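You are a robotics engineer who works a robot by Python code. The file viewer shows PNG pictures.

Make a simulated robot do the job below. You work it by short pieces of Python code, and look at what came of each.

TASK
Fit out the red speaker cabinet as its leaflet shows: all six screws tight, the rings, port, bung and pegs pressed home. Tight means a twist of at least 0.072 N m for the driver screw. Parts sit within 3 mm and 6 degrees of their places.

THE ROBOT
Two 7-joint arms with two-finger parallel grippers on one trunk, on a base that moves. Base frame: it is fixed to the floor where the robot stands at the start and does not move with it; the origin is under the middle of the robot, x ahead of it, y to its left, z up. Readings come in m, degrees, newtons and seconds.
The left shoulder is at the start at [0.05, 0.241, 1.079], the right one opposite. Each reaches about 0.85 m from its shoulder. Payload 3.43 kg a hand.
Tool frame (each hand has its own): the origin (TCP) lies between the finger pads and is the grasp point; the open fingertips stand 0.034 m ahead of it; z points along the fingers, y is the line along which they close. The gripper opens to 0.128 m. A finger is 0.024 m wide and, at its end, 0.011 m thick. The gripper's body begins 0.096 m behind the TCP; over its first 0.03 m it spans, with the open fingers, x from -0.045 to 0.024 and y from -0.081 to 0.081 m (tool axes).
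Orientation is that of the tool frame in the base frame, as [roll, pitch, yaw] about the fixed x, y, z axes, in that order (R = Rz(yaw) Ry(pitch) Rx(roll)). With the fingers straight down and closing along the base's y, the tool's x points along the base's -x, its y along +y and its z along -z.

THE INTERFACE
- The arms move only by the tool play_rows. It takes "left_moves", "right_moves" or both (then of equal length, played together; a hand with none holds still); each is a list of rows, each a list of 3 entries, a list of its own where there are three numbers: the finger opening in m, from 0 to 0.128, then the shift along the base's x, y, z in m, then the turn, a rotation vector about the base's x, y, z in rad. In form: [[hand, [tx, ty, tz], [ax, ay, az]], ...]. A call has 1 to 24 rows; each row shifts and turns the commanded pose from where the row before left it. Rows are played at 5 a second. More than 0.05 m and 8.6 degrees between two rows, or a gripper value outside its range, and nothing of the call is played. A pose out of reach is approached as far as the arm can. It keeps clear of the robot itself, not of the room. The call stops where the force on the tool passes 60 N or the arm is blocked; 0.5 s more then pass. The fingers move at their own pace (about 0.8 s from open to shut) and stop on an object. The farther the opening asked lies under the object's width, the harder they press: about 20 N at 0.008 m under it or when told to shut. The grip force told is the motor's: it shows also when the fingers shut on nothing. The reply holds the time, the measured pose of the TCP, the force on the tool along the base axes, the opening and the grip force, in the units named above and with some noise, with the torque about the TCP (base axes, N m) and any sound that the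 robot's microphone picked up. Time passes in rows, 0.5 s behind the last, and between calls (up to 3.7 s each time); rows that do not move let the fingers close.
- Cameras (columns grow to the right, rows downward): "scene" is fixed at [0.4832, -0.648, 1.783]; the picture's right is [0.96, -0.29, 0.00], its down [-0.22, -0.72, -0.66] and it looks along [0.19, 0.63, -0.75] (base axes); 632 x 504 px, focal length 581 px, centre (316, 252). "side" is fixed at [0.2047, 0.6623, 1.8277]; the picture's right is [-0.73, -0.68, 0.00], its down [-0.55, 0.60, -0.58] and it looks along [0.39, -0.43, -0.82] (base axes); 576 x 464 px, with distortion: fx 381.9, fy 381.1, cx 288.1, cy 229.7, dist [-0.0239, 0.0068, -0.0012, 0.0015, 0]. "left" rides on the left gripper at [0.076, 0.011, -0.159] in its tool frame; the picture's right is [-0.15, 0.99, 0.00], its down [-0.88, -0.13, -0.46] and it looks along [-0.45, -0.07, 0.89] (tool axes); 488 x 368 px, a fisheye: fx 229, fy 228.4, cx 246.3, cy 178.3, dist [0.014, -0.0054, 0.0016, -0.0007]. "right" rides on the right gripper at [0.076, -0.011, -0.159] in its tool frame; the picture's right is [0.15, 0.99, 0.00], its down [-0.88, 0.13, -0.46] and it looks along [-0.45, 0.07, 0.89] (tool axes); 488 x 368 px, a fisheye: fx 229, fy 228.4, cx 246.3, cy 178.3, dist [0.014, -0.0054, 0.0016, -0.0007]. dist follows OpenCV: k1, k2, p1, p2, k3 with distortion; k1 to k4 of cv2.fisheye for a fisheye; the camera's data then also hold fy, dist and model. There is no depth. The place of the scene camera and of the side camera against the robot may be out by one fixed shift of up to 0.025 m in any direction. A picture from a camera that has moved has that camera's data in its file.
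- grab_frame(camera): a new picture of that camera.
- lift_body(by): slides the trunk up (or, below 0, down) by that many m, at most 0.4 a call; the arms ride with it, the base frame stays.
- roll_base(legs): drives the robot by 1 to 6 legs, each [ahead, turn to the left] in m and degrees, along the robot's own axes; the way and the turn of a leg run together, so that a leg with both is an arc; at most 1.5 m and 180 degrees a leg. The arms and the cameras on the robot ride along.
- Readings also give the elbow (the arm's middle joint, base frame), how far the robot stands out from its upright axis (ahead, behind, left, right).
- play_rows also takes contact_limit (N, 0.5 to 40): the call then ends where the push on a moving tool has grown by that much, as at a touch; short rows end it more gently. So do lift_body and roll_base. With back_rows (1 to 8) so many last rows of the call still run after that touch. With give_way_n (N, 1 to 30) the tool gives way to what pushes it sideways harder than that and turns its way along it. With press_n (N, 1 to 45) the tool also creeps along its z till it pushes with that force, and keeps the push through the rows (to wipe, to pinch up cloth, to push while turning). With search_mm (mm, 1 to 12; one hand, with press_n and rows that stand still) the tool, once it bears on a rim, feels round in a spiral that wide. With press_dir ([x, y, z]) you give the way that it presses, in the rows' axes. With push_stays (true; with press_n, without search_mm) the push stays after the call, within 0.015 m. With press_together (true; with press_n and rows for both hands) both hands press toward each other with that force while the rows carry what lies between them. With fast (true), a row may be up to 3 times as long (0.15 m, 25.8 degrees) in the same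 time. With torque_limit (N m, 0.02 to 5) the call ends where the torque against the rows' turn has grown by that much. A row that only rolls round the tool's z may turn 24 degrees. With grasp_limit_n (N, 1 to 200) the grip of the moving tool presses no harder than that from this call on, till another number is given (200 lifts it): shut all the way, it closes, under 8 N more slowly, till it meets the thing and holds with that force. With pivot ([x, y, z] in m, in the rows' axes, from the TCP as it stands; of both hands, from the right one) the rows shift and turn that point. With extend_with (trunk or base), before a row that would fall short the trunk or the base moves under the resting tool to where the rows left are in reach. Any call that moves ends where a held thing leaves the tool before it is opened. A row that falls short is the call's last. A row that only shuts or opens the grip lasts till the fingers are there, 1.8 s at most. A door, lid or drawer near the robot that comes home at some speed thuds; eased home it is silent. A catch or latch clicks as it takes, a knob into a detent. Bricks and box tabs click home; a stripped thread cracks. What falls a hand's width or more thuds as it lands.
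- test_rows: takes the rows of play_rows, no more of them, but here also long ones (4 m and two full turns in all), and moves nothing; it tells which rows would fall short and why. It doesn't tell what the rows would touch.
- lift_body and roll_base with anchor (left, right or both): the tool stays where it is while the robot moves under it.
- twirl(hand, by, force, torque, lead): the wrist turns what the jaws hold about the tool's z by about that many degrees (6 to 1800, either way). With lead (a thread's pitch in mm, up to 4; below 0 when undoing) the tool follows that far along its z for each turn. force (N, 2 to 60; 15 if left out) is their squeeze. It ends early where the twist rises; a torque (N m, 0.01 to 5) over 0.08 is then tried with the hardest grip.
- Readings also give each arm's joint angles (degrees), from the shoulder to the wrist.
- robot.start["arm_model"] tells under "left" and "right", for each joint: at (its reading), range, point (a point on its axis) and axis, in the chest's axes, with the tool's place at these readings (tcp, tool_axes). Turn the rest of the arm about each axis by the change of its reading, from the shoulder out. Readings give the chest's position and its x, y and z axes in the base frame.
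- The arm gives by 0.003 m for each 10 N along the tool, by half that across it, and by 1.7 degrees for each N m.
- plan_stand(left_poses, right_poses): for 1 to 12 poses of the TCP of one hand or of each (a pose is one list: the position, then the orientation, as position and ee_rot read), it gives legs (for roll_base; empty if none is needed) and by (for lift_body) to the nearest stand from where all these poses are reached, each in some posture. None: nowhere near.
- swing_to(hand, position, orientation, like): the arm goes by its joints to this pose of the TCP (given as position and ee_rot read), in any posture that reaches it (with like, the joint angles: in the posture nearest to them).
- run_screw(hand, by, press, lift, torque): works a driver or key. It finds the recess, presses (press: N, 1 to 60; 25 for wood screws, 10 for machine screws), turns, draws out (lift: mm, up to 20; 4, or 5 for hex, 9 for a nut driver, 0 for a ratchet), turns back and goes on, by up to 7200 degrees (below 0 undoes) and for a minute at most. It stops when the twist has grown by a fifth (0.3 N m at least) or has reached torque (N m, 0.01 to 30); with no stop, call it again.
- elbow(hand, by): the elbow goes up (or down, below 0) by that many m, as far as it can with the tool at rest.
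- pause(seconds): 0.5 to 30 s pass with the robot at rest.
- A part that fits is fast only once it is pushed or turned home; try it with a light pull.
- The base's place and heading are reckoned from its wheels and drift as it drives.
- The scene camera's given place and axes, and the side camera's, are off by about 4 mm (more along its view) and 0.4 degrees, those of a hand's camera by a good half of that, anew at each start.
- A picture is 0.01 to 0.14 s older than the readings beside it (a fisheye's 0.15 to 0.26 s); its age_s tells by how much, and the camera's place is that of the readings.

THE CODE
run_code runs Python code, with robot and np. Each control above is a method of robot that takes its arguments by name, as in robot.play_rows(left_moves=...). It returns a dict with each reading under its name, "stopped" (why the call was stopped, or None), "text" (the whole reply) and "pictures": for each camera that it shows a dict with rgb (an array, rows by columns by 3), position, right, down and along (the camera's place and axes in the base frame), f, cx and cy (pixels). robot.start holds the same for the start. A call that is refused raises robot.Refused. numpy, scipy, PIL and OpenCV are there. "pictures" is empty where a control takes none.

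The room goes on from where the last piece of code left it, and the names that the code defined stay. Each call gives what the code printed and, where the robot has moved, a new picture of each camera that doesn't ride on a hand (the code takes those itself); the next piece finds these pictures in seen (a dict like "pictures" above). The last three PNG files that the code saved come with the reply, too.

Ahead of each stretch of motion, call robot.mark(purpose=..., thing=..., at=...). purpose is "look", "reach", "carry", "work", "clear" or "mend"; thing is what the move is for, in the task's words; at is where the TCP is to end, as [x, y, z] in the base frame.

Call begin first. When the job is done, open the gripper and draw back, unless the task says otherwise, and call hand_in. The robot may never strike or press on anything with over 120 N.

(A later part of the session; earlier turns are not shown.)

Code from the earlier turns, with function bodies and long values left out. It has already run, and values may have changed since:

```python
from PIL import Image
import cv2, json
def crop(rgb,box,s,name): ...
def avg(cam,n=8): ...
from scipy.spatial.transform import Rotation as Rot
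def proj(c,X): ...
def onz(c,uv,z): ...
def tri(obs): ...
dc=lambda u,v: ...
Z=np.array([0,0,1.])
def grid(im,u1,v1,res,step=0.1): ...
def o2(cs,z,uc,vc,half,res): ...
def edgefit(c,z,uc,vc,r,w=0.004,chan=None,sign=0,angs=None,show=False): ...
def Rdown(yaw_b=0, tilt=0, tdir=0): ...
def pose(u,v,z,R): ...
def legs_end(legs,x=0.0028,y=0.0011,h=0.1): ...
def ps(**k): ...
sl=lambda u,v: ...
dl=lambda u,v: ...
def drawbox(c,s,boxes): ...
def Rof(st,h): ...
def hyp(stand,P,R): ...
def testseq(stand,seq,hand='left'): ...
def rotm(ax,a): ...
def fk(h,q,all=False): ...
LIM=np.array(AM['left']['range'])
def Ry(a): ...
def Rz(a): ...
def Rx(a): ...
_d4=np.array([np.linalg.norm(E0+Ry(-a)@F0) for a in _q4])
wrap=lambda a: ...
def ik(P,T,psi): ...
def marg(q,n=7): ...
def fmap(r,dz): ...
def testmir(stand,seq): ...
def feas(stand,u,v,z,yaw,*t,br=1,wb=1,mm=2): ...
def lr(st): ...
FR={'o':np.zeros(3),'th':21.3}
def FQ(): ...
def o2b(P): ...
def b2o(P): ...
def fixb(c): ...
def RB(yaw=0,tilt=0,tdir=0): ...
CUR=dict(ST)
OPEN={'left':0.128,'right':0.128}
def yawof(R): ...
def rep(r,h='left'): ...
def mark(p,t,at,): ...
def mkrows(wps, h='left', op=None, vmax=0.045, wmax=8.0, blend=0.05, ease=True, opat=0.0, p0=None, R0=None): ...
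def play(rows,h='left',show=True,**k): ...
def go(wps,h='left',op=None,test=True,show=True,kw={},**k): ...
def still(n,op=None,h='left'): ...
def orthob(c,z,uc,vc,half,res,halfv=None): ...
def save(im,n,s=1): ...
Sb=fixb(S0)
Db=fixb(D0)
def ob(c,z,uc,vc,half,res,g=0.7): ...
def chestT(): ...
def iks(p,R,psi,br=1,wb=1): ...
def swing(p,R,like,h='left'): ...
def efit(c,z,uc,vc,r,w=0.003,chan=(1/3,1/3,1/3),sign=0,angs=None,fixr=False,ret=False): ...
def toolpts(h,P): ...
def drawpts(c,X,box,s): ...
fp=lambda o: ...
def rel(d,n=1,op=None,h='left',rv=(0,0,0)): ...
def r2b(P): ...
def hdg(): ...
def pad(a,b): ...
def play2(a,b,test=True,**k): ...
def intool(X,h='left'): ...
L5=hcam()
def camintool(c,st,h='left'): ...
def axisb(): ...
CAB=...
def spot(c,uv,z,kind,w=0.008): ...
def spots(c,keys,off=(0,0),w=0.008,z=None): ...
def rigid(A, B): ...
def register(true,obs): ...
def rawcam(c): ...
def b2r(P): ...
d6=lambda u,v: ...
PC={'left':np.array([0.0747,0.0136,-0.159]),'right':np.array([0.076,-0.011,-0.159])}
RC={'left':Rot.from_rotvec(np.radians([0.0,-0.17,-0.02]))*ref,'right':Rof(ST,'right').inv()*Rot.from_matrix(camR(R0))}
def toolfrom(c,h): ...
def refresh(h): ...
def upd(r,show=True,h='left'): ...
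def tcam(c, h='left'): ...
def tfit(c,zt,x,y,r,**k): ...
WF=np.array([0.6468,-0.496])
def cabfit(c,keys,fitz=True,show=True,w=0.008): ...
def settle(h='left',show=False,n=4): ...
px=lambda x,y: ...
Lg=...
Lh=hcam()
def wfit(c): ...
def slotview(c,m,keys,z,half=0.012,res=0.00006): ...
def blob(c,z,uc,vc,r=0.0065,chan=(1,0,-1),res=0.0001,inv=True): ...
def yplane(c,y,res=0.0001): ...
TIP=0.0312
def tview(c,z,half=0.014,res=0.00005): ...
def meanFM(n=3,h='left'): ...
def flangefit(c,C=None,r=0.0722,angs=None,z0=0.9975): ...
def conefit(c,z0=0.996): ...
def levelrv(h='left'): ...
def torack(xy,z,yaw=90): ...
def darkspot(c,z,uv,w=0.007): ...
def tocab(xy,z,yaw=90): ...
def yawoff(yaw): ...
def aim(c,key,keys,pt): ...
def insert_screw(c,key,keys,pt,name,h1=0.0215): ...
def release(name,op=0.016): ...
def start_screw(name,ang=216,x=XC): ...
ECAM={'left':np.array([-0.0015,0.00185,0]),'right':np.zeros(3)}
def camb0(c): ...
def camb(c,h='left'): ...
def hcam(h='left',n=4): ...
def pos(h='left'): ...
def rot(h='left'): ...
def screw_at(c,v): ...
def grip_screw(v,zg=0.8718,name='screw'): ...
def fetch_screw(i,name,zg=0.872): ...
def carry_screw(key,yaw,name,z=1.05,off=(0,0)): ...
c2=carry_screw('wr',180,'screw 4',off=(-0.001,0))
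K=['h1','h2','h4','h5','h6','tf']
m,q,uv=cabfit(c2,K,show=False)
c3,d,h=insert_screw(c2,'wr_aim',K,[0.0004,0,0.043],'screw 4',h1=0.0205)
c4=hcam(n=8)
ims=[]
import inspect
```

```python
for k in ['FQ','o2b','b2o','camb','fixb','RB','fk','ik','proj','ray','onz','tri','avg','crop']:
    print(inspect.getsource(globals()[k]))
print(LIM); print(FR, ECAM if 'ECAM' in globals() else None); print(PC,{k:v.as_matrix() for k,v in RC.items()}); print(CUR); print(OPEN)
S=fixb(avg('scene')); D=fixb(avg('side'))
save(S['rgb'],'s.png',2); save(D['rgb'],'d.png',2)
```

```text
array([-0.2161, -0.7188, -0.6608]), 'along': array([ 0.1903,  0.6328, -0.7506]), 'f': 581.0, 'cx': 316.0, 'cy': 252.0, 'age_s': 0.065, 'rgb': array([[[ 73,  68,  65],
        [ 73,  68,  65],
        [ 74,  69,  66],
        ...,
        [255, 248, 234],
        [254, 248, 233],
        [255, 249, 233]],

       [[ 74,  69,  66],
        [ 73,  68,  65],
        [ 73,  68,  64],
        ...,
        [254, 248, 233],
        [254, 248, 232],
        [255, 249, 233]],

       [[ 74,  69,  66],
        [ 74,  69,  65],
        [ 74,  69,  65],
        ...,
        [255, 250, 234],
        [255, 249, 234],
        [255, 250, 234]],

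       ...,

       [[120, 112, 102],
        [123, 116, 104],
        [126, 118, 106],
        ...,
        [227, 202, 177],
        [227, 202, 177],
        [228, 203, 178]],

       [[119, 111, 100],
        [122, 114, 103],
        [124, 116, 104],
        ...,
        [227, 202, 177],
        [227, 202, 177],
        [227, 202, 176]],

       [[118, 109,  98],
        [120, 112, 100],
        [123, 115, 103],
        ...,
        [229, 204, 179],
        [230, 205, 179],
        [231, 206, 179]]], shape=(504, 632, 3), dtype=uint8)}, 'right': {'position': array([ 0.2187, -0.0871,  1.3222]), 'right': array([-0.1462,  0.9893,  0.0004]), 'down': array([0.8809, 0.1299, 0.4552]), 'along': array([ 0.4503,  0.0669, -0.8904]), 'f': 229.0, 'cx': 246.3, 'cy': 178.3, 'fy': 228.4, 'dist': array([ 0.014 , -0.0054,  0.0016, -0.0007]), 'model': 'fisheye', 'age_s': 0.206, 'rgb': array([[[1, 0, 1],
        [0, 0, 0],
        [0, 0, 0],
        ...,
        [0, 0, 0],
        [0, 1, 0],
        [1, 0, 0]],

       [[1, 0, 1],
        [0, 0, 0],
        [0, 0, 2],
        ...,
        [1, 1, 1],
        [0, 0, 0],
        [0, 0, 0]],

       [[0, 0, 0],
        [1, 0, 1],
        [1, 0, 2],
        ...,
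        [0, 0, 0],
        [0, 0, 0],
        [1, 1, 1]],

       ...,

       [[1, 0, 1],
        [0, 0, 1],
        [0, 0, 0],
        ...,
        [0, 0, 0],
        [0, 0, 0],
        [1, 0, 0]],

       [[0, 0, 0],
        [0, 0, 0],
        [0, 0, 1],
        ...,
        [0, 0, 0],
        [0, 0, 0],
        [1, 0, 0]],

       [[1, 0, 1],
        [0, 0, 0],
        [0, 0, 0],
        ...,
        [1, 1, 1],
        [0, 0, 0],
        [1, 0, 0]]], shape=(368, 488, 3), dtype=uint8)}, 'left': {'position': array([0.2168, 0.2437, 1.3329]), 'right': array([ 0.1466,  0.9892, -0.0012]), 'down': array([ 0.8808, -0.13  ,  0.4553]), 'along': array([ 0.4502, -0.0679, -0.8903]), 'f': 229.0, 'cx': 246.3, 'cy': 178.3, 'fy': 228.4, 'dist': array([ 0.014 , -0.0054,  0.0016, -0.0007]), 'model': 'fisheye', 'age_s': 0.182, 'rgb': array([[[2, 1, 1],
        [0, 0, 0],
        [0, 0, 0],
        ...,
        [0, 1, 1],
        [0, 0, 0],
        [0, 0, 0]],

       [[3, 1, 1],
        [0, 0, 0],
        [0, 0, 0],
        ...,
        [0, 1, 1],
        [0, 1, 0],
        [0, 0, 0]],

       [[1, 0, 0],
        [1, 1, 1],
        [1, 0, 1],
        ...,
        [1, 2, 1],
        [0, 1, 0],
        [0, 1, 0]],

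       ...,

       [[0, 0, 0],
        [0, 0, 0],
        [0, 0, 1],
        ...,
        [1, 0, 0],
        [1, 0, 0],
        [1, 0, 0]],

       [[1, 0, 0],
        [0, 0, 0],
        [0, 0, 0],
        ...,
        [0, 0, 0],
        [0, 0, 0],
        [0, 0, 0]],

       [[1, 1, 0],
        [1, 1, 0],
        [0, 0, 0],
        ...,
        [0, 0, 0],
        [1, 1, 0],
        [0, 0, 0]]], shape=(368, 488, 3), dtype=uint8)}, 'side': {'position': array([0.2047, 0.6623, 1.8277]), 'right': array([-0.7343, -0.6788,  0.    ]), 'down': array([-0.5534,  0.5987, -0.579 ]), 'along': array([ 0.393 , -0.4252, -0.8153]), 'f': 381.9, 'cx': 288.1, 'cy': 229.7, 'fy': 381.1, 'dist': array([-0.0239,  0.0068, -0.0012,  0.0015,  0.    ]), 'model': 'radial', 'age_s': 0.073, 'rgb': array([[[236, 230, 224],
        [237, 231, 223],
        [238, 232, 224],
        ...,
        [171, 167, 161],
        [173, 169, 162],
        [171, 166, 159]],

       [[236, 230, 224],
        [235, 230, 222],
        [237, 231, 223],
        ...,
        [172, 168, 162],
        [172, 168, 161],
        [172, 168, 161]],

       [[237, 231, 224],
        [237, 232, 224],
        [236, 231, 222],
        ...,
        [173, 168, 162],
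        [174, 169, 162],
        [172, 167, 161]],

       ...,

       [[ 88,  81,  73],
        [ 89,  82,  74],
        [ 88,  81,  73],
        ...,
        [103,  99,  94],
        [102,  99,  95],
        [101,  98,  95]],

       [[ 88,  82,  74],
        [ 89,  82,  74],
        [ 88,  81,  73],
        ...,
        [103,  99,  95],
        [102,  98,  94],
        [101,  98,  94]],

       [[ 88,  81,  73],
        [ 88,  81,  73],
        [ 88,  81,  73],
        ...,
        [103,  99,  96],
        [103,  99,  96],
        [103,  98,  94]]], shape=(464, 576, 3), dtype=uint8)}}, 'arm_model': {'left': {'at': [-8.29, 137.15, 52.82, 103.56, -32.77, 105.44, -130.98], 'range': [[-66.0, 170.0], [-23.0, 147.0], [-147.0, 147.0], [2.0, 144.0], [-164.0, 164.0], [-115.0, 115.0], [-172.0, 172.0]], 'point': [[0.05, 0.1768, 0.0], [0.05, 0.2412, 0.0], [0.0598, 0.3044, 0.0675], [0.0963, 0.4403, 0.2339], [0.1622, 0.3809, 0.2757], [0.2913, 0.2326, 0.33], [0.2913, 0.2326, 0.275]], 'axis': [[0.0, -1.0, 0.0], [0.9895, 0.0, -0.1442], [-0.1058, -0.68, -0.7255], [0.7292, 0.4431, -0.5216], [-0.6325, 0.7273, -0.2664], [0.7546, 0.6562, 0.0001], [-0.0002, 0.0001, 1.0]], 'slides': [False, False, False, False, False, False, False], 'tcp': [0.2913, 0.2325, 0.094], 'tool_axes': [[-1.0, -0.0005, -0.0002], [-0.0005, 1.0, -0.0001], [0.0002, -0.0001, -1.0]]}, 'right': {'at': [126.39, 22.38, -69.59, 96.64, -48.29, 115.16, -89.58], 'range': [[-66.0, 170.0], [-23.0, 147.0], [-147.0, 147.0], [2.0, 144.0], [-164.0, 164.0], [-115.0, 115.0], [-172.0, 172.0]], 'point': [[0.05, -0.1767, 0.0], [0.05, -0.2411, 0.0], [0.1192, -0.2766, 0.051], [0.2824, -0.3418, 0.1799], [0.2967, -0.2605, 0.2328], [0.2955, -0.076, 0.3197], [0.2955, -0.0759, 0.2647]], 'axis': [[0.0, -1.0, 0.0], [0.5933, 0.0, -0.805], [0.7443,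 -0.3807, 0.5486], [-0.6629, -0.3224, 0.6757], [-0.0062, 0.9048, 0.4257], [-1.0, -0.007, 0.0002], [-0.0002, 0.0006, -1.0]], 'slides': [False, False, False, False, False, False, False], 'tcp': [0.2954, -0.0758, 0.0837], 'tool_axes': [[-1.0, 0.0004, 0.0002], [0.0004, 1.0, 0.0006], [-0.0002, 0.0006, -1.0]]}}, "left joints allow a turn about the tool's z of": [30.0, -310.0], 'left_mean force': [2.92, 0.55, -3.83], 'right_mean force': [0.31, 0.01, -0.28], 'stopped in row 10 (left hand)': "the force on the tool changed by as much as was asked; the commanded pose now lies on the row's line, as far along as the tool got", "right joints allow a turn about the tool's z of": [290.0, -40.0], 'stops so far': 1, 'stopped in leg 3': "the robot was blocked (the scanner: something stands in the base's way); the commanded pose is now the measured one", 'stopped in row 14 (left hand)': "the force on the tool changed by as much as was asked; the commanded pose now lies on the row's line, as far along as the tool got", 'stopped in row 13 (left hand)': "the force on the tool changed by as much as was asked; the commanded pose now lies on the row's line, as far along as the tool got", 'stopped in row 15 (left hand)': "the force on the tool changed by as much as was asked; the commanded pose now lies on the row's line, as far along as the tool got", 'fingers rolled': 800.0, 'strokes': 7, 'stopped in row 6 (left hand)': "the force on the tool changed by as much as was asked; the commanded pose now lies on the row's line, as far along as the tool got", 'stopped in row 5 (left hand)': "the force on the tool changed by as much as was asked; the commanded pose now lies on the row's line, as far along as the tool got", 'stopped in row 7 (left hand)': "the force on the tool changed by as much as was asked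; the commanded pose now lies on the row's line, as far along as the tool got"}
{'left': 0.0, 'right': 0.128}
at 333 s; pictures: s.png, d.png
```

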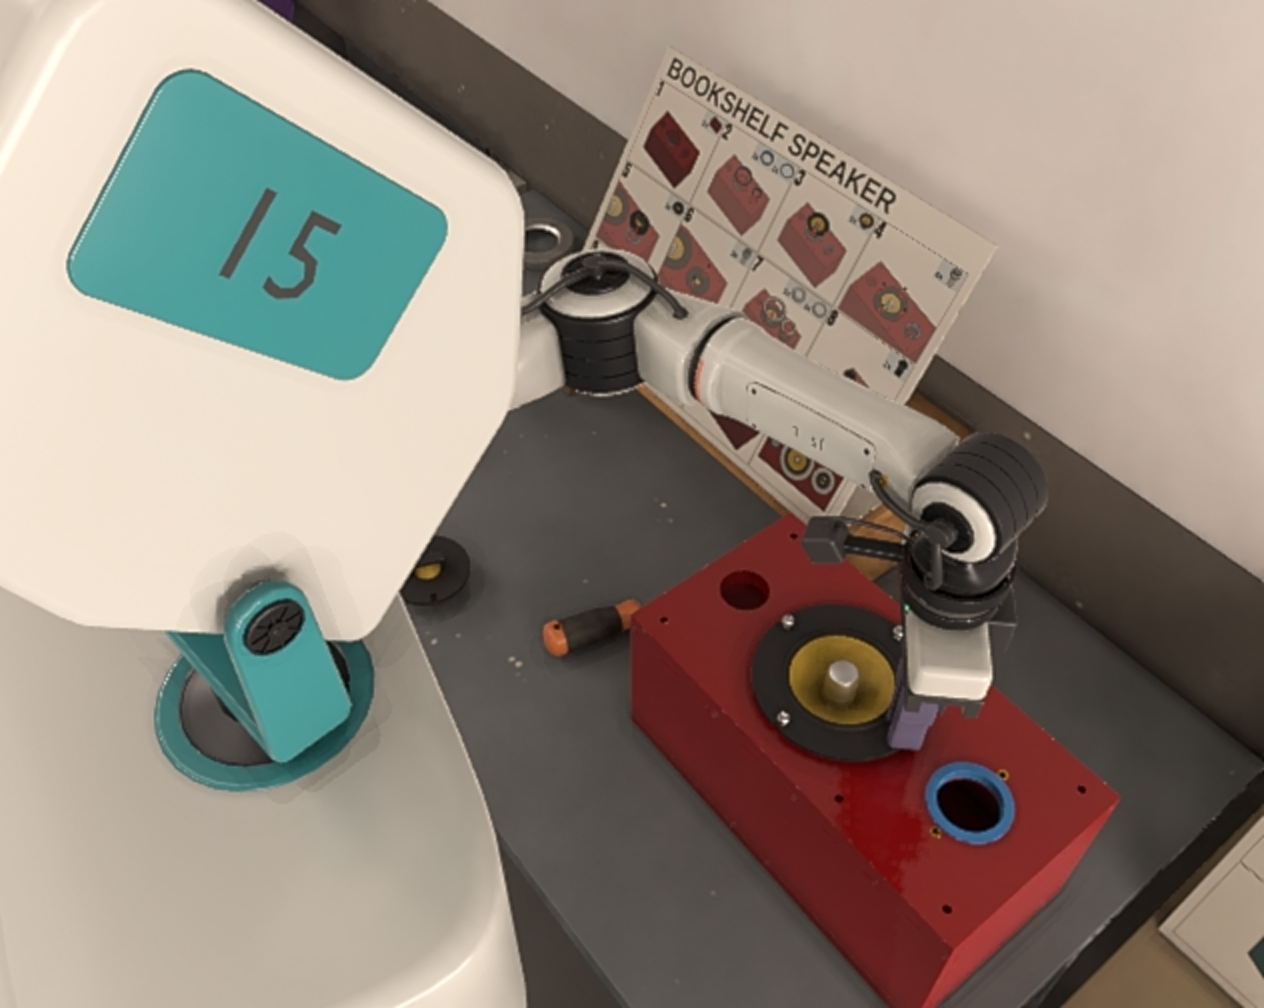

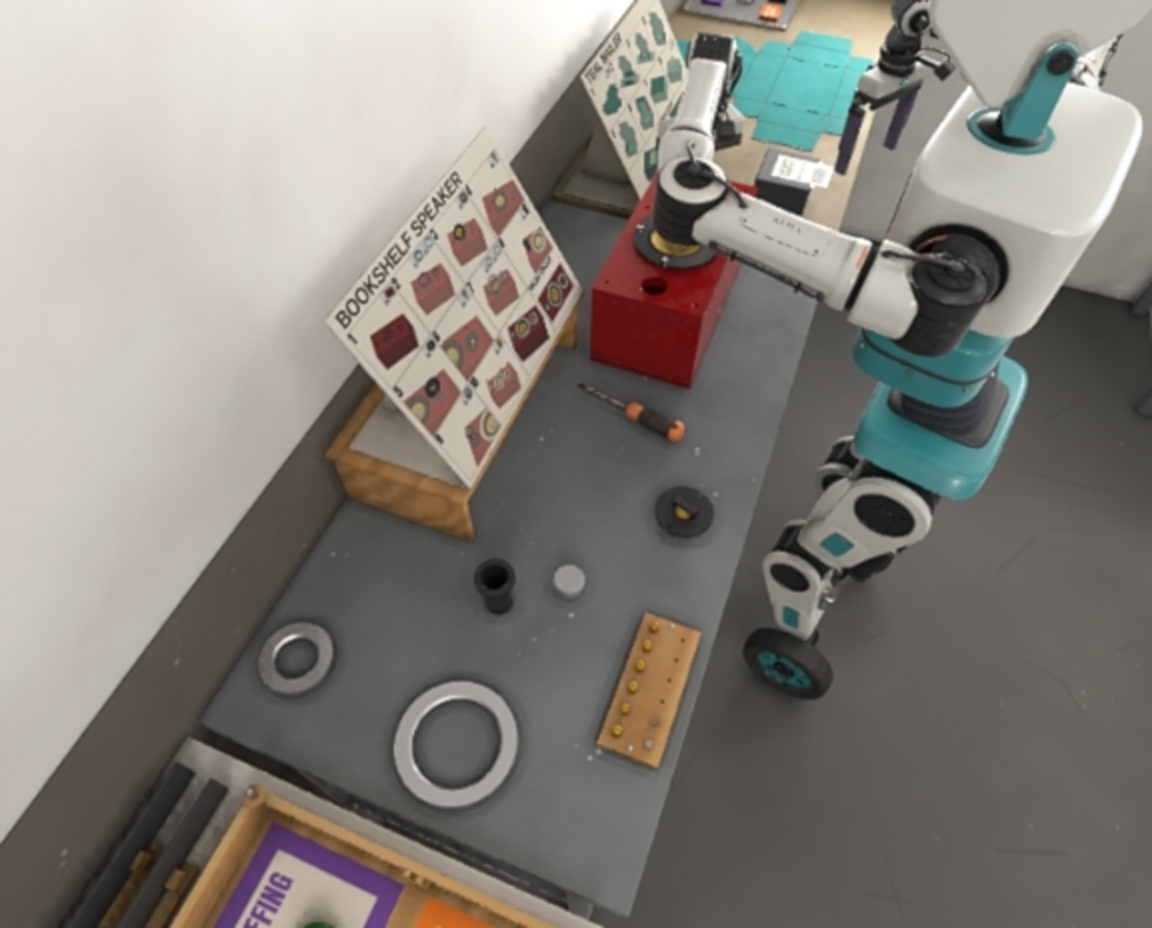

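```python
print(LIM); print(FR, ECAM if 'ECAM' in globals() else None); print(PC,{k:v.as_matrix() for k,v in RC.items()})
print({k:v for k,v in CUR.items() if k not in('start','arm_model','pictures') and not isinstance(v,dict)})
```

```text
[[ -66.  170.]
 [ -23.  147.]
 [-147.  147.]
 [   2.  144.]
 [-164.  164.]
 [-115.  115.]
 [-172.  172.]]
{'o': array([-0.0117, -0.0007,  0.    ]), 'th': np.float64(21.356224738307212)} {'left': array([-0.0015,  0.0019,  0.    ]), 'right': array([0., 0., 0.])}
{'left': array([ 0.0747,  0.0136, -0.159 ]), 'right': array([ 0.076, -0.011, -0.159])} {'left': array([[-0.1463, -0.8803, -0.4513],
       [ 0.9892, -0.1297, -0.0677],
       [ 0.0011, -0.4564,  0.8898]]), 'right': array([[ 0.1462, -0.8809, -0.4503],
       [ 0.9893,  0.1299,  0.0669],
       [-0.0004, -0.4552,  0.8904]])}
{'stopped': None, 'text': 'time: 333.4\nleft_position: [0.7937, -0.2877, 1.0328]\nleft_ee_rot: [179.6, 0.5, 156.8]\nleft_ft_force: [3.1, 0.3, -2.9]\nleft_mean force: [2.92, 0.55, -3.83]\nleft_moment: [0.01, -0.12, 0.04]\nleft_opening: 0.0083\nleft_grip_force: 20.1\nleft_joint angles: [93.1, 6.3, -85.4, 76.2, -88.8, 95.3, -141.9]\nleft_elbow: [0.6304, -0.0348, 1.2425]\nright_position: [0.6742, -0.689, 1.0019]\nright_ee_rot: [-179.9, -0.3, 168.9]\nright_ft_force: [-0.2, -0.3, 0.0]\nright_mean force: [0.31, 0.01, -0.28]\nright_moment: [0.03, -0.03, 0.0]\nright_opening: 0.1278\nright_grip_force: 0.1\nright_joint angles: [108.2, 94.1, -104.0, 129.1, -88.2, 94.4, -125.1]\nright_elbow: [0.4485, -0.8798, 1.2159]\ntrunk travel left (down, up): [-0.393, 0.008]\nrobot x, y, heading: [0.3162, -0.3386, 8.6]\nstands out: [0.537, 0.28, 0.315, 0.614]\nchest position: [0.3137, -0.3433, 1.221]\nchest axes: [[0.9885, 0.1513, -0.0006], [-0.1513, 0.9885, 0.0], [0.0006, 0.0001, 1.0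]]\nstops so far: 1', 'time': 333.4, 'left_position': [0.7937, -0.2877, 1.0328], 'left_ee_rot': [179.6, 0.5, 156.8], 'left_ft_force': [3.1, 0.3, -2.9], 'left_moment': [0.01, -0.12, 0.04], 'left_opening': 0.0083, 'left_grip_force': 20.1, 'left_joint angles': [93.1, 6.3, -85.4, 76.2, -88.8, 95.3, -141.9], 'left_elbow': [0.6304, -0.0348, 1.2425], 'right_position': [0.6742, -0.689, 1.0019], 'right_ee_rot': [-179.9, -0.3, 168.9], 'right_ft_force': [-0.2, -0.3, 0.0], 'right_moment': [0.03, -0.03, 0.0], 'right_opening': 0.1278, 'right_grip_force': 0.1, 'right_joint angles': [108.2, 94.1, -104.0, 129.1, -88.2, 94.4, -125.1], 'right_elbow': [0.4485, -0.8798, 1.2159], 'trunk travel left (down, up)': [-0.393, 0.008], 'robot x, y, heading': [0.3162, -0.3386, 8.6], 'stands out': [0.537, 0.28, 0.315, 0.614], 'chest position': [0.3137, -0.3433, 1.221], 'chest axes': [[0.9885, 0.1513, -0.0006], [-0.1513, 0.9885, 0.0], [0.0006, 0.0001, 1.0]], "left joints allow a turn about the tool's z of": [30.0, -310.0], 'left_mean force': [2.92, 0.55, -3.83], 'right_mean force': [0.31, 0.01, -0.28], 'stopped in row 10 (left hand)': "the force on the tool changed by as much as was asked; the commanded pose now lies on the row's line, as far along as the tool got", "right joints allow a turn about the tool's z of": [290.0, -40.0], 'stops so far': 1, 'stopped in leg 3': "the robot was blocked (the scanner: something stands in the base's way); the commanded pose is now the measured one", 'stopped in row 14 (left hand)': "the force on the tool changed by as much as was asked; the commanded pose now lies on the row's line, as far along as the tool got", 'stopped in row 13 (left hand)': "the force on the tool changed by as much as was asked; the commanded pose now lies on the row's line, as far along as the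 tool got", 'stopped in row 15 (left hand)': "the force on the tool changed by as much as was asked; the commanded pose now lies on the row's line, as far along as the tool got", 'fingers rolled': 800.0, 'strokes': 7, 'stopped in row 6 (left hand)': "the force on the tool changed by as much as was asked; the commanded pose now lies on the row's line, as far along as the tool got", 'stopped in row 5 (left hand)': "the force on the tool changed by as much as was asked; the commanded pose now lies on the row's line, as far along as the tool got", 'stopped in row 7 (left hand)': "the force on the tool changed by as much as was asked; the commanded pose now lies on the row's line, as far along as the tool got"}
at 333 s; pictures: none, as the robot has not moved
```

```python
SDY=-10.5; Rg=RB(SDY,6,SDY-90); ax=np.array([np.cos(np.radians(SDY)),np.sin(np.radians(SDY)),0])
Cg=np.array([0.635,-0.253,0.838])-0.013*ax
pre=Cg-Rg.apply([0,0,0.022+0.065]); print(pre)
for psi in (30,50,70,90): print(psi,np.round(iks(pre,Rg,psi)),np.round(iks(Cg-Rg.apply([0,0,0.022]),Rg,psi)))
release('screw 4')
mark('reach','screwdriver',pre)
p=pos(); up=pre-Rg.apply([0,0,0.14])
r=go([((p[0],p[1],1.075),None),((up[0],up[1],1.075),Rg),(pre,Rg)],op=0.046,blend=0.07,opat=0.6)
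c=settle(n=8); cSD=c
save(c['rgb'],'a.png',2); save(ob(c,0.838,0.635,-0.253,0.12,0.0003),'b.png')
```

```text
[ 0.6239 -0.2417  0.9245]
30 [ 138.   33. -172.  117.  -52.   31. -148.] [ 125.   33. -169.  113.  -64.   25. -137.]
50 [ 132.   49. -157.  117.  -72.   46. -134.] [ 117.   49. -152.  113.  -82.   41. -128.]
70 [ 115.   63. -132.  117.  -85.   63. -130.] [  98.   61. -125.  113.  -94.   58. -127.]
90 [  75.   69.  -84.  117.  -95.   80. -130.] [  62.   65.  -81.  113. -103.   75. -130.]
t 338.9 stop: None | p [ 0.6252 -0.2434  0.9251] rpy [ -6.3   0.1 -11. ] open 0.0463 grip 0.1 F [-0.8 -0.   0. ] M [ 0.049 -0.04   0.01 ] 
   q [74.1, 68.4, -83.7, 116.4, -94.8, 80.2, -130.7] elb [0.46 0.03 1.19] chest [ 0.179  -0.4363  1.2235]
   * left joints allow a turn about the tool's z of : [40.0, -300.0]
   * stops so far : 1
at 339 s; pictures: scene, side, a.png, b.png
```

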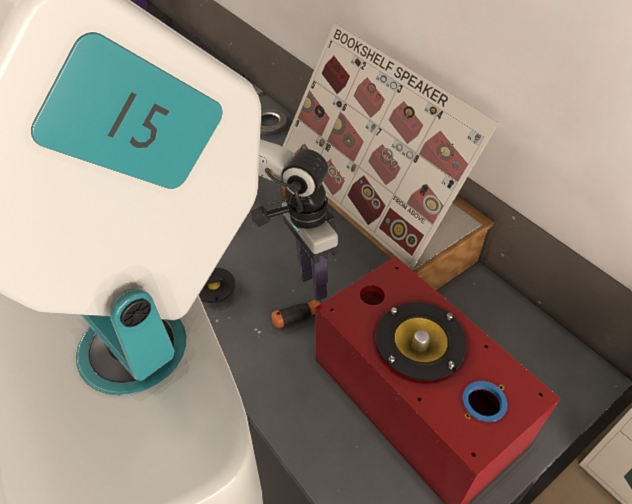

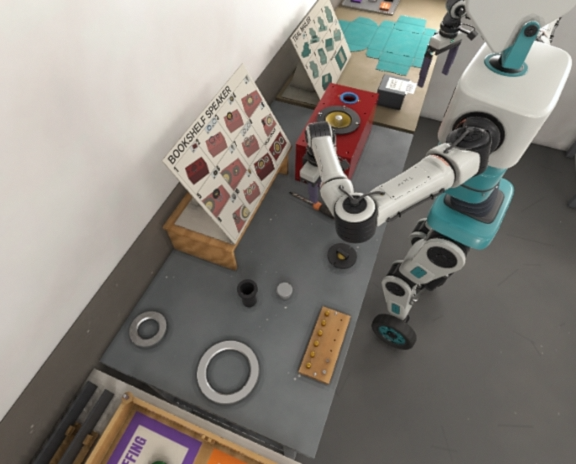

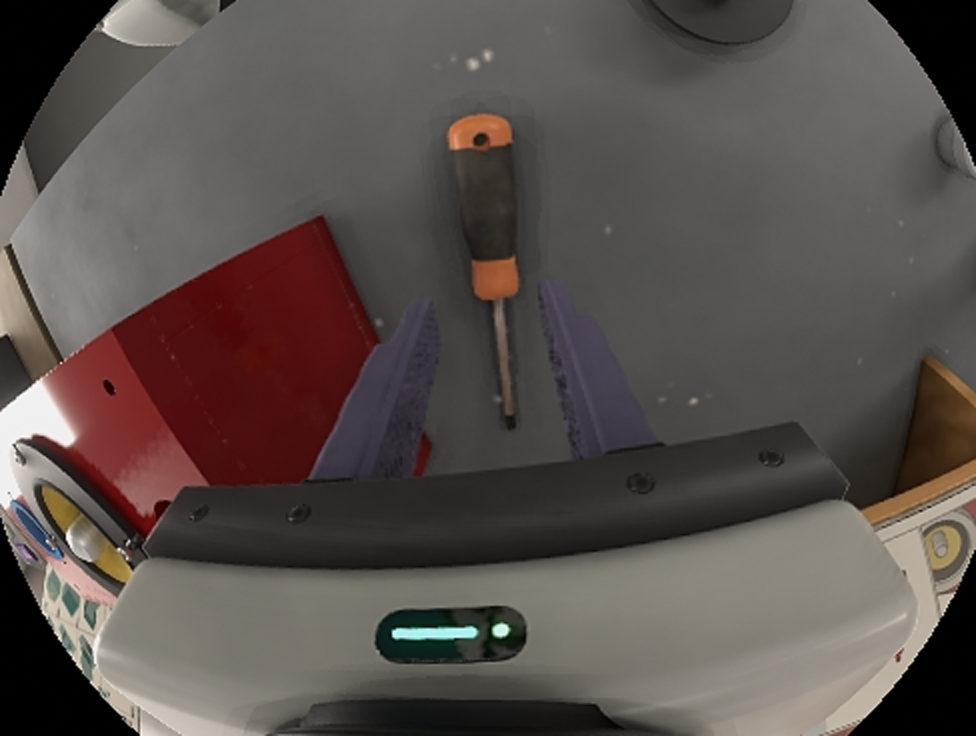

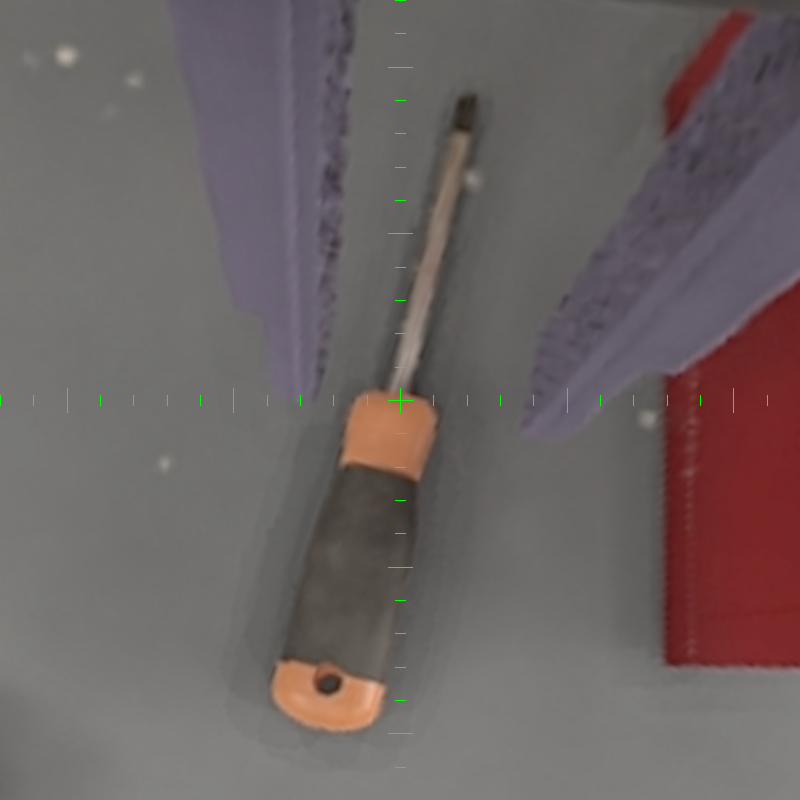

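```python
c=hcam(n=16); cSD=c
P=np.array([[0.536,-0.2315,0.838],[0.637,-0.253,0.838],[0.727,-0.273,0.838]])
print(proj(c,P),proj(D,P),proj(Db,P))
def zoom(c,box,s,g=0.7):
    im=np.array(Image.fromarray(c['rgb']).crop(box).resize((int((box[2]-box[0])*s),int((box[3]-box[1])*s)),Image.BICUBIC)); return cv2.convertScaleAbs((im/255.)**g*255)
save(zoom(c,(205,45,285,225),6),'a.png'); save(zoom(D,(280,180,350,230),12),'b.png'); save(zoom(Sb,(260,260,380,340),8),'c.png')
```

```text
[[235.1903  57.1933]
 [247.8443 149.1327]
 [255.8541 214.3973]] [[341.4898 216.5426]
 [314.1928 202.9511]
 [291.1248 191.2488]] [[341.4898 216.5426]
 [314.1928 202.9511]
 [291.1248 191.2488]]
at 339 s; pictures: a.png, b.png, c.png
```

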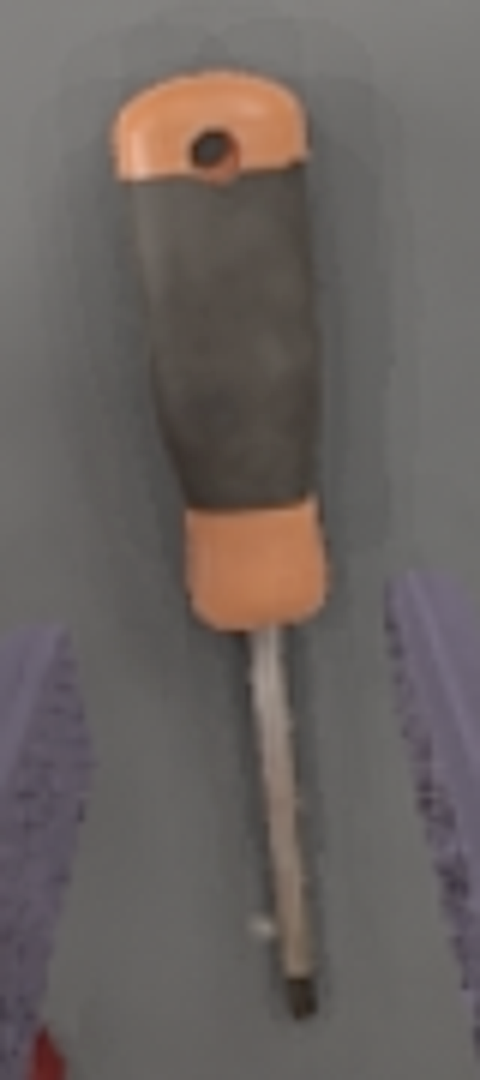

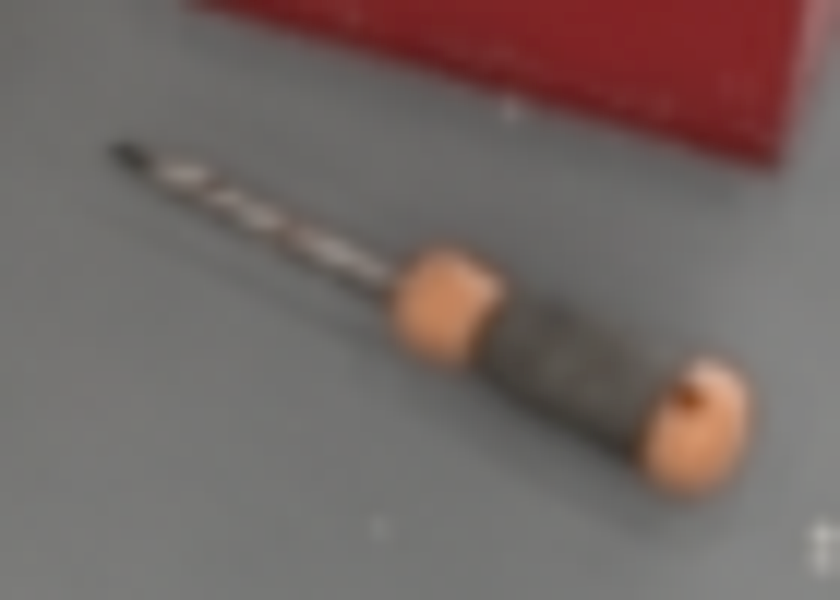

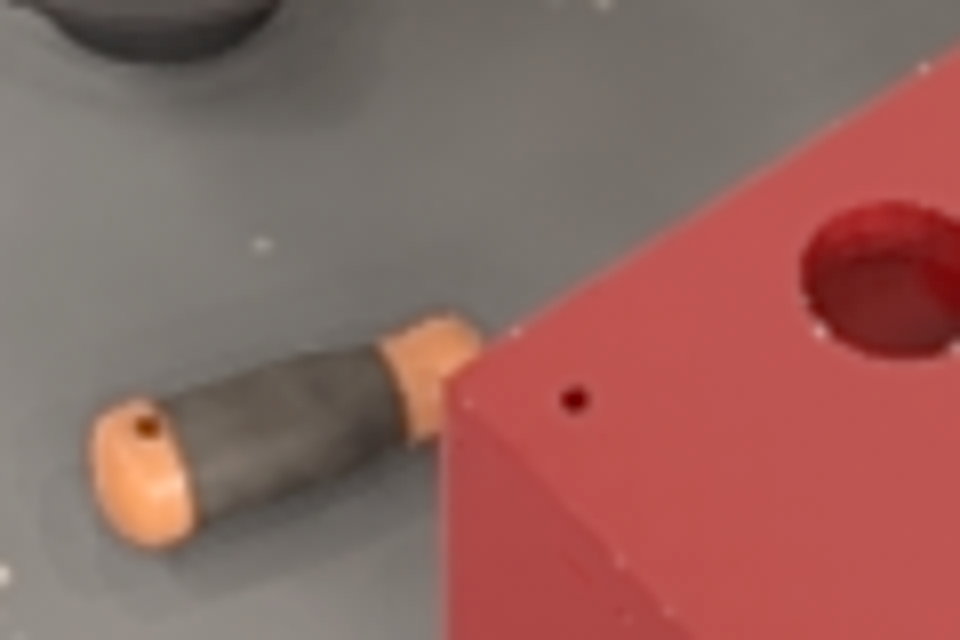

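```python
for a,b in [((255,214.5),(288.5,191.8)),((247.5,138.7),(316.75,204.9)),((239.8,67),(337,214.7))]:
    print(tri([(c,a),(D,b)]),onz(c,a,0.838))
print(_d4[0],_d4[-1])
def iksR(p,R,psi,br=1,wb=1):
    cc,A=chestT(); M=np.diag([1,-1,1.])
    P=M@(A.T@(b2o(p)-cc)); T=M@(A.T@(FQ()*R).as_matrix())@M
    for b,w,q,el in ik(P,T,np.radians(psi)):
        if b==br and w==wb: return q
for psi in (60,80,90,100): print(psi,np.round(iksR(pos('right'),rot('right'),psi)))
print(CUR['right_joint angles'])
def RH(phi,pitch=0):   # hand level, pointing along phi, camera on top
    z=np.array([np.cos(np.radians(phi))*np.cos(np.radians(pitch)),np.sin(np.radians(phi))*np.cos(np.radians(pitch)),-np.sin(np.radians(pitch))]); y=np.cross(z,Z); y/=np.linalg.norm(y); x=np.cross(y,z)
    return Rot.from_matrix(np.c_[x,y,z])
print(RH(-90).as_matrix())
for H in [(0.5833,-0.496),(0.6468,-0.4325),(0.52,-0.48)]:
  for phi in (-60,-75,-90,-105):
    print(H,phi,[ (psi,None if iks((*H,1.15),RH(phi),psi) is None else np.round(iks((*H,1.15),RH(phi),psi)).tolist()) for psi in (70,95)])
for k in ['wn','wl','wf','wr','tn','tf']:
    for zz in (1.176,):
        q=iksR((*CAB[k],zz),RB(0),90); print(k,None if q is None else np.round(q))
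```

```text
(array([ 0.7388, -0.2796,  0.822 ]), [array([-0.2,  0.5]), array([0.1, 0.2])]) [[ 0.7269 -0.2742  0.838 ]]
(array([ 0.6262, -0.2498,  0.8357]), [array([0.1, 0.5]), array([0.2, 0.1])]) [[ 0.625  -0.2492  0.838 ]]
(array([ 0.5494, -0.2293,  0.844 ]), [array([1. , 1.3]), array([0.5, 0. ])]) [[ 0.5475 -0.2305  0.838 ]]
0.6113047276067514 0.19675389505451205
60 [-176.   62.  163.  129.  -74.   64. -130.]
80 [-157.   79.  154.  129.  -83.   82. -126.]
90 [-106.   85.  109.  129.  -87.   91. -125.]
100 [ -25.   82.   33.  129.  -91.  101. -125.]
[108.1, 94.2, -104.2, 129.1, -88.4, 94.1, -125.1]
[[ 0. -1.  0.]
 [ 0.  0. -1.]
 [ 1.  0.  0.]]
(0.5833, -0.496) -60 [(70, [108.0, 53.0, -131.0, 147.0, 143.0, 50.0, 121.0]), (95, [67.0, 61.0, -87.0, 147.0, 159.0, 38.0, 90.0])]
(0.5833, -0.496) -75 [(70, [112.0, 59.0, -132.0, 137.0, 112.0, 27.0, 151.0]), (95, [63.0, 66.0, -78.0, 137.0, 157.0, 8.0, 96.0])]
(0.5833, -0.496) -90 [(70, [110.0, 59.0, -129.0, 125.0, 55.0, 27.0, -152.0]), (95, [65.0, 64.0, -77.0, 125.0, -10.0, 17.0, -95.0])]
(0.5833, -0.496) -105 [(70, [106.0, 54.0, -124.0, 112.0, 28.0, 43.0, -125.0]), (95, [70.0, 58.0, -79.0, 112.0, -10.0, 39.0, -93.0])]
(0.6468, -0.4325) -60 [(70, [120.0, 68.0, -141.0, 137.0, 121.0, 30.0, 143.0]), (95, [48.0, 73.0, -63.0, 137.0, 159.0, 14.0, 94.0])]
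(0.6468, -0.4325) -75 [(70, [119.0, 68.0, -139.0, 126.0, 65.0, 25.0, -161.0]), (95, [50.0, 73.0, -61.0, 126.0, -8.0, 12.0, -97.0])]
(0.6468, -0.4325) -90 [(70, [112.0, 65.0, -131.0, 112.0, 32.0, 40.0, -128.0]), (95, [60.0, 68.0, -69.0, 112.0, -9.0, 35.0, -93.0])]
(0.6468, -0.4325) -105 [(70, [104.0, 57.0, -123.0, 97.0, 20.0, 58.0, -115.0]), (95, [69.0, 60.0, -75.0, 97.0, -9.0, 57.0, -93.0])]
(0.52, -0.48) -60 [(70, None), (95, None)]
(0.52, -0.48) -75 [(70, [115.0, 63.0, -140.0, 150.0, 119.0, 32.0, 137.0]), (95, [53.0, 71.0, -74.0, 150.0, 158.0, 15.0, 90.0])]
(0.52, -0.48) -90 [(70, [116.0, 65.0, -138.0, 139.0, 66.0, 24.0, -168.0]), (95, [54.0, 71.0, -70.0, 139.0, -14.0, 12.0, -94.0])]
(0.52, -0.48) -105 [(70, [111.0, 60.0, -131.0, 126.0, 31.0, 37.0, -132.0]), (95, [63.0, 66.0, -75.0, 126.0, -12.0, 33.0, -93.0])]
wn [ 107.    5.  -76.   82.  -74.  107. -111.]
wl [ 108.  -13.  -77.   52.  -81.  107. -124.]
wf [ 108.  -15.  -80.   32.  -85.  108. -144.]
wr [ 108.    9.  -80.   70.  -77.  107. -128.]
tn [ 109.   23.  -82.   85.  -74.  107. -127.]
tf [ 108.   13.  -83.   61.  -79.  107. -141.]
at 339 s; pictures: none, as the robot has not moved
```

```python
for a,b,s in [((247.5,138.7),(316.75,204.9),(314.5,306.8)),((239.8,67),(337,214.7),(278.0,318.6))]:
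    print(tri([(c,a),(Sb,s)]),tri([(D,b),(Sb,s)]))
# overlay two hypotheses
def sdmodel(C,yaw,pitch,prof=((-0.087,0.010),(-0.080,0.017),(-0.072,0.017),(-0.035,0.0165),(-0.012,0.012),(0.0,0.013),(0.011,0.012),(0.06,0.003),(0.115,0.003))):
    a=np.array([np.cos(np.radians(yaw))*np.cos(np.radians(pitch)),np.sin(np.radians(yaw))*np.cos(np.radians(pitch)),-np.sin(np.radians(pitch))])
    return np.array([C+a*s for s,r in prof])
ims=[]
for C,yaw,pt in [((0.6262,-0.2498,0.8357),-14.6,5.8),((0.625,-0.2492,0.838),-13.6,0)]:
    X=sdmodel(np.array(C),yaw,pt); ims.append(np.vstack([drawpts(D,X,(280,180,350,230),10),drawpts(Sb,X,(265,285,335,335),10)]))
save(np.hstack(ims),'a.png')
```

```text
(array([ 0.6259, -0.2501,  0.8334]), [array([-0. , -0.4]), array([ 0.2, -0.1])]) (array([ 0.6261, -0.2506,  0.8344]), [array([0.3, 0.2]), array([ 0.4, -0.3])])
(array([ 0.5485, -0.231 ,  0.8387]), [array([-0.2,  1. ]), array([-0.5,  0.1])]) (array([ 0.5504, -0.2319,  0.8394]), [array([0.3, 0.2]), array([ 0.5, -0.3])])
at 339 s; pictures: a.png
```

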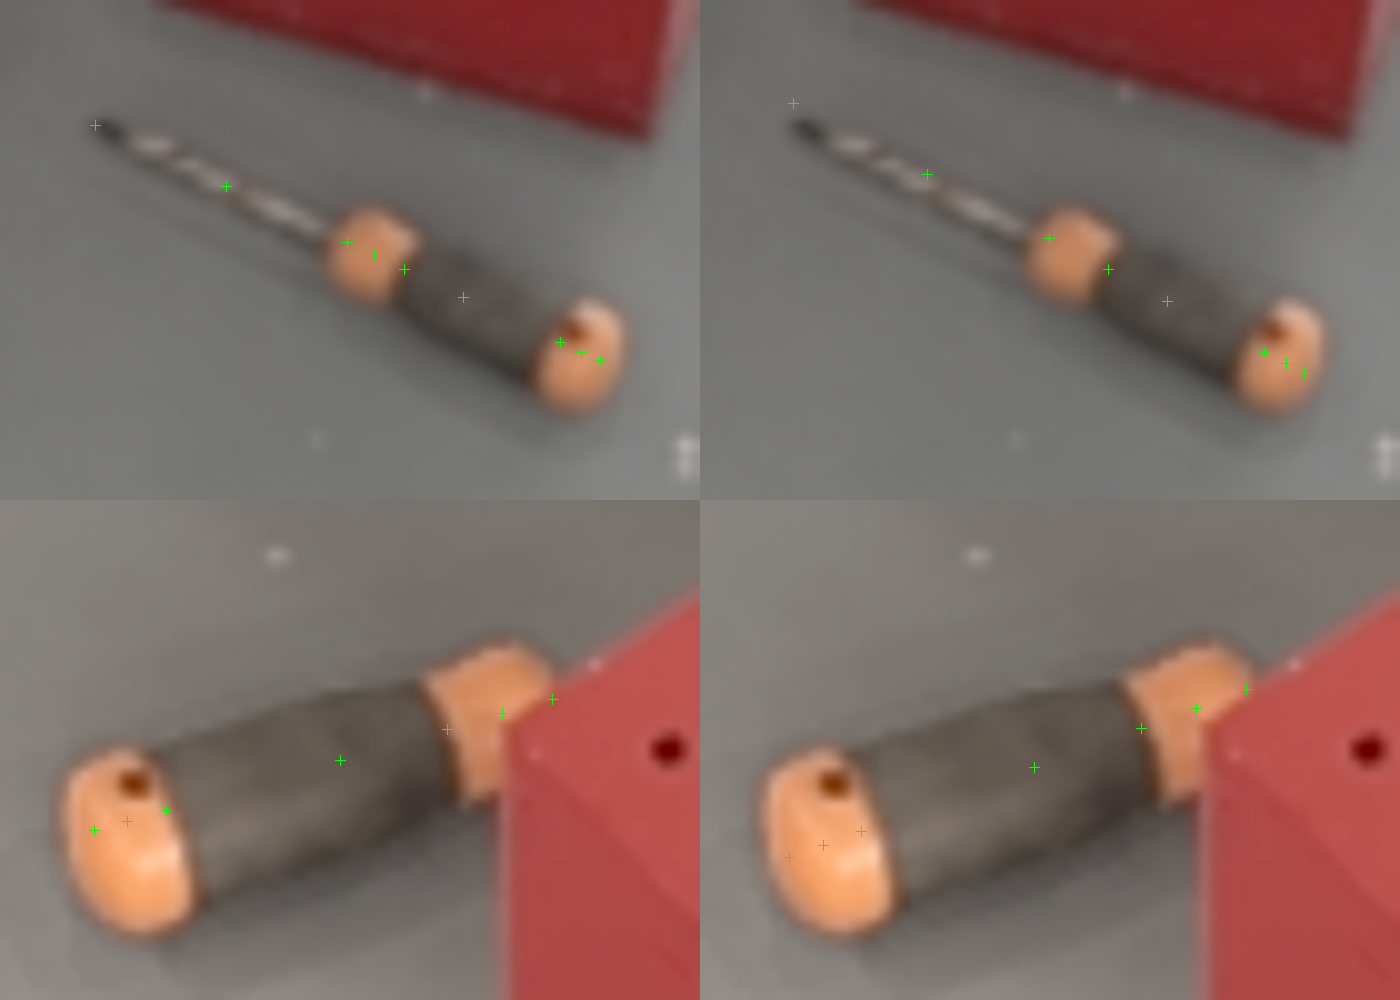

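```python
T=tcam(c); print(onz(T,[(91,243.5),(72.5,272),(398.5,210.5),(425,242.5)],-0.096))
SDY=-14.0; SDP=4.0
yv=Rot.from_euler('z',SDY,degrees=True).apply([0,1,0])
Rg=Rot.from_rotvec(yv*np.radians(SDP))*RB(SDY,6,SDY-90)
print('axis dir',Rg.apply([-1,0,0]))
Cg=np.array([0.6255,-0.2498,0.8345])
G=Cg-Rg.apply([0,0,TIP-0.0075]); print(G)
SD_R=Rg; SD_G=G.copy()
mark('reach','screwdriver',G)
mid=G-Rg.apply([0,0,0.03])
r=go([(mid,Rg),(G-Rg.apply([0,0,0.006]),Rg)],op=0.041,vmax=0.02,blend=0.02,kw=dict(contact_limit=4))
c=settle(n=8); save(zoom(c,(170,20,330,250),5),'a.png'); save(ob(c,0.8345,0.626,-0.25,0.1,0.00025),'b.png')
```

```text
[[ 0.0197 -0.0667 -0.096 ]
 [-0.0028 -0.099  -0.096 ]
 [ 0.0196  0.0667 -0.096 ]
 [-0.0055  0.091  -0.096 ]]
axis dir [ 0.9679 -0.2413 -0.0698]
[ 0.6277 -0.2478  0.858 ]
t 342.3 stop: None | p [ 0.6272 -0.2464  0.862 ] rpy [ -5.6   4.1 -13.6] open 0.0411 grip 0.2 F [-0.6  1.2 -0.1] M [-0.011  0.026 -0.01 ] 
   q [70.0, 62.7, -89.0, 108.3, -97.2, 75.8, -135.3] elb [0.48 0.01 1.17] chest [ 0.179  -0.4363  1.2238]
   * left joints allow a turn about the tool's z of : [30.0, -310.0]
   * stops so far : 1
at 343 s; pictures: scene, side, a.png, b.png
```

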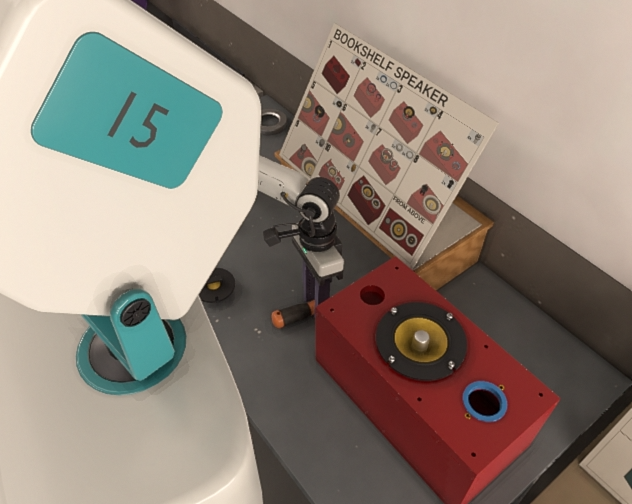

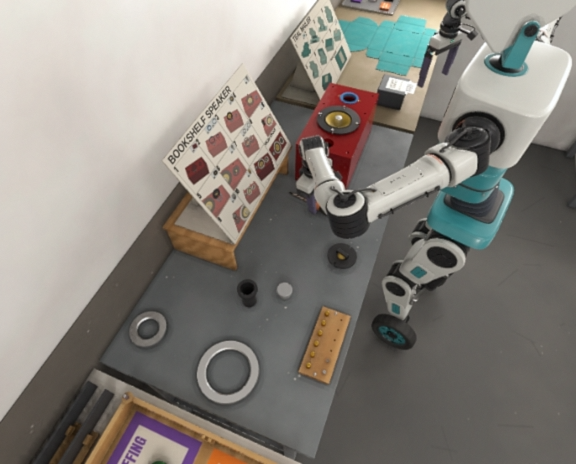

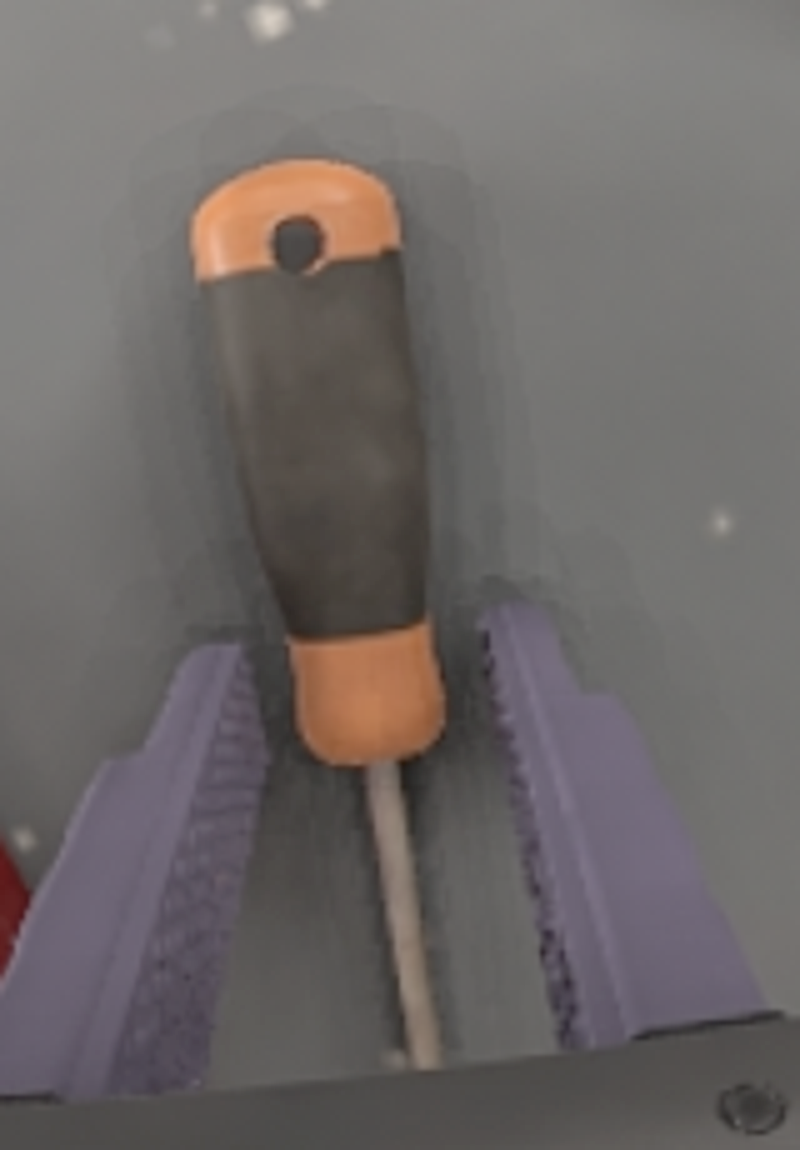

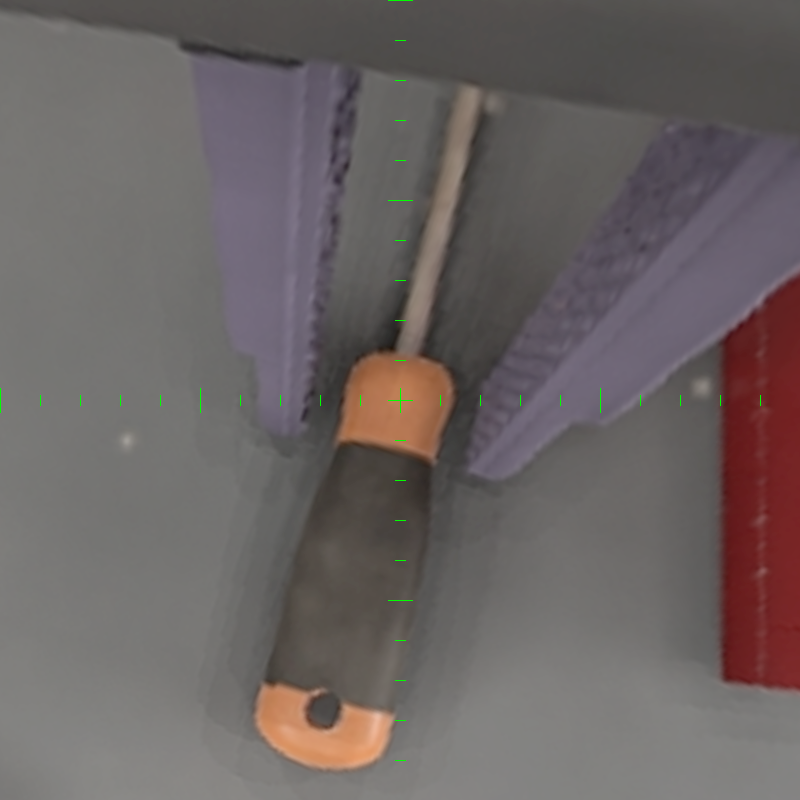

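```python
d=G-pos(); print(d)
r=play(rel(d,4),contact_limit=3)
r=play(still(2,op=0.0),grasp_limit_n=200)
SD_G=pos().copy(); SD_R=rot(); SD_odo=(CUR['left_position'],CUR['left_ee_rot'])
c=hcam(n=8); save(zoom(c,(170,20,330,250),5),'a.png')
```

```text
[ 0.0005 -0.0015 -0.004 ]
t 344.0 stop: None | p [ 0.6282 -0.2475  0.8602] rpy [ -5.6   4.  -13.7] open 0.0411 grip 0.0 F [-0.2 -0.  -1.1] M [-0.011  0.026 -0.01 ] 
   q [69.7, 62.3, -89.1, 108.0, -97.5, 75.4, -135.2] elb [0.49 0.01 1.17] chest [ 0.179  -0.4363  1.2238]
   * left joints allow a turn about the tool's z of : [30.0, -310.0]
   * stops so far : 1
t 344.9 stop: None | p [ 0.6282 -0.2476  0.8601] rpy [ -5.6   4.  -13.7] open 0.0259 grip 20.2 F [0.2 0.2 0.1] M [-0.039  0.037 -0.02 ] 
   q [69.7, 62.3, -89.1, 108.0, -97.5, 75.4, -135.2] elb [0.49 0.01 1.17] chest [ 0.179  -0.4363  1.2238]
   * left_mean force : [0.13, 0.04, 0.07]
   * right_mean force : [-0.28, -0.04, 0.17]
   * left joints allow a turn about the tool's z of : [30.0, -310.0]
   * stops so far : 1
at 345 s; pictures: scene, side, a.png
```

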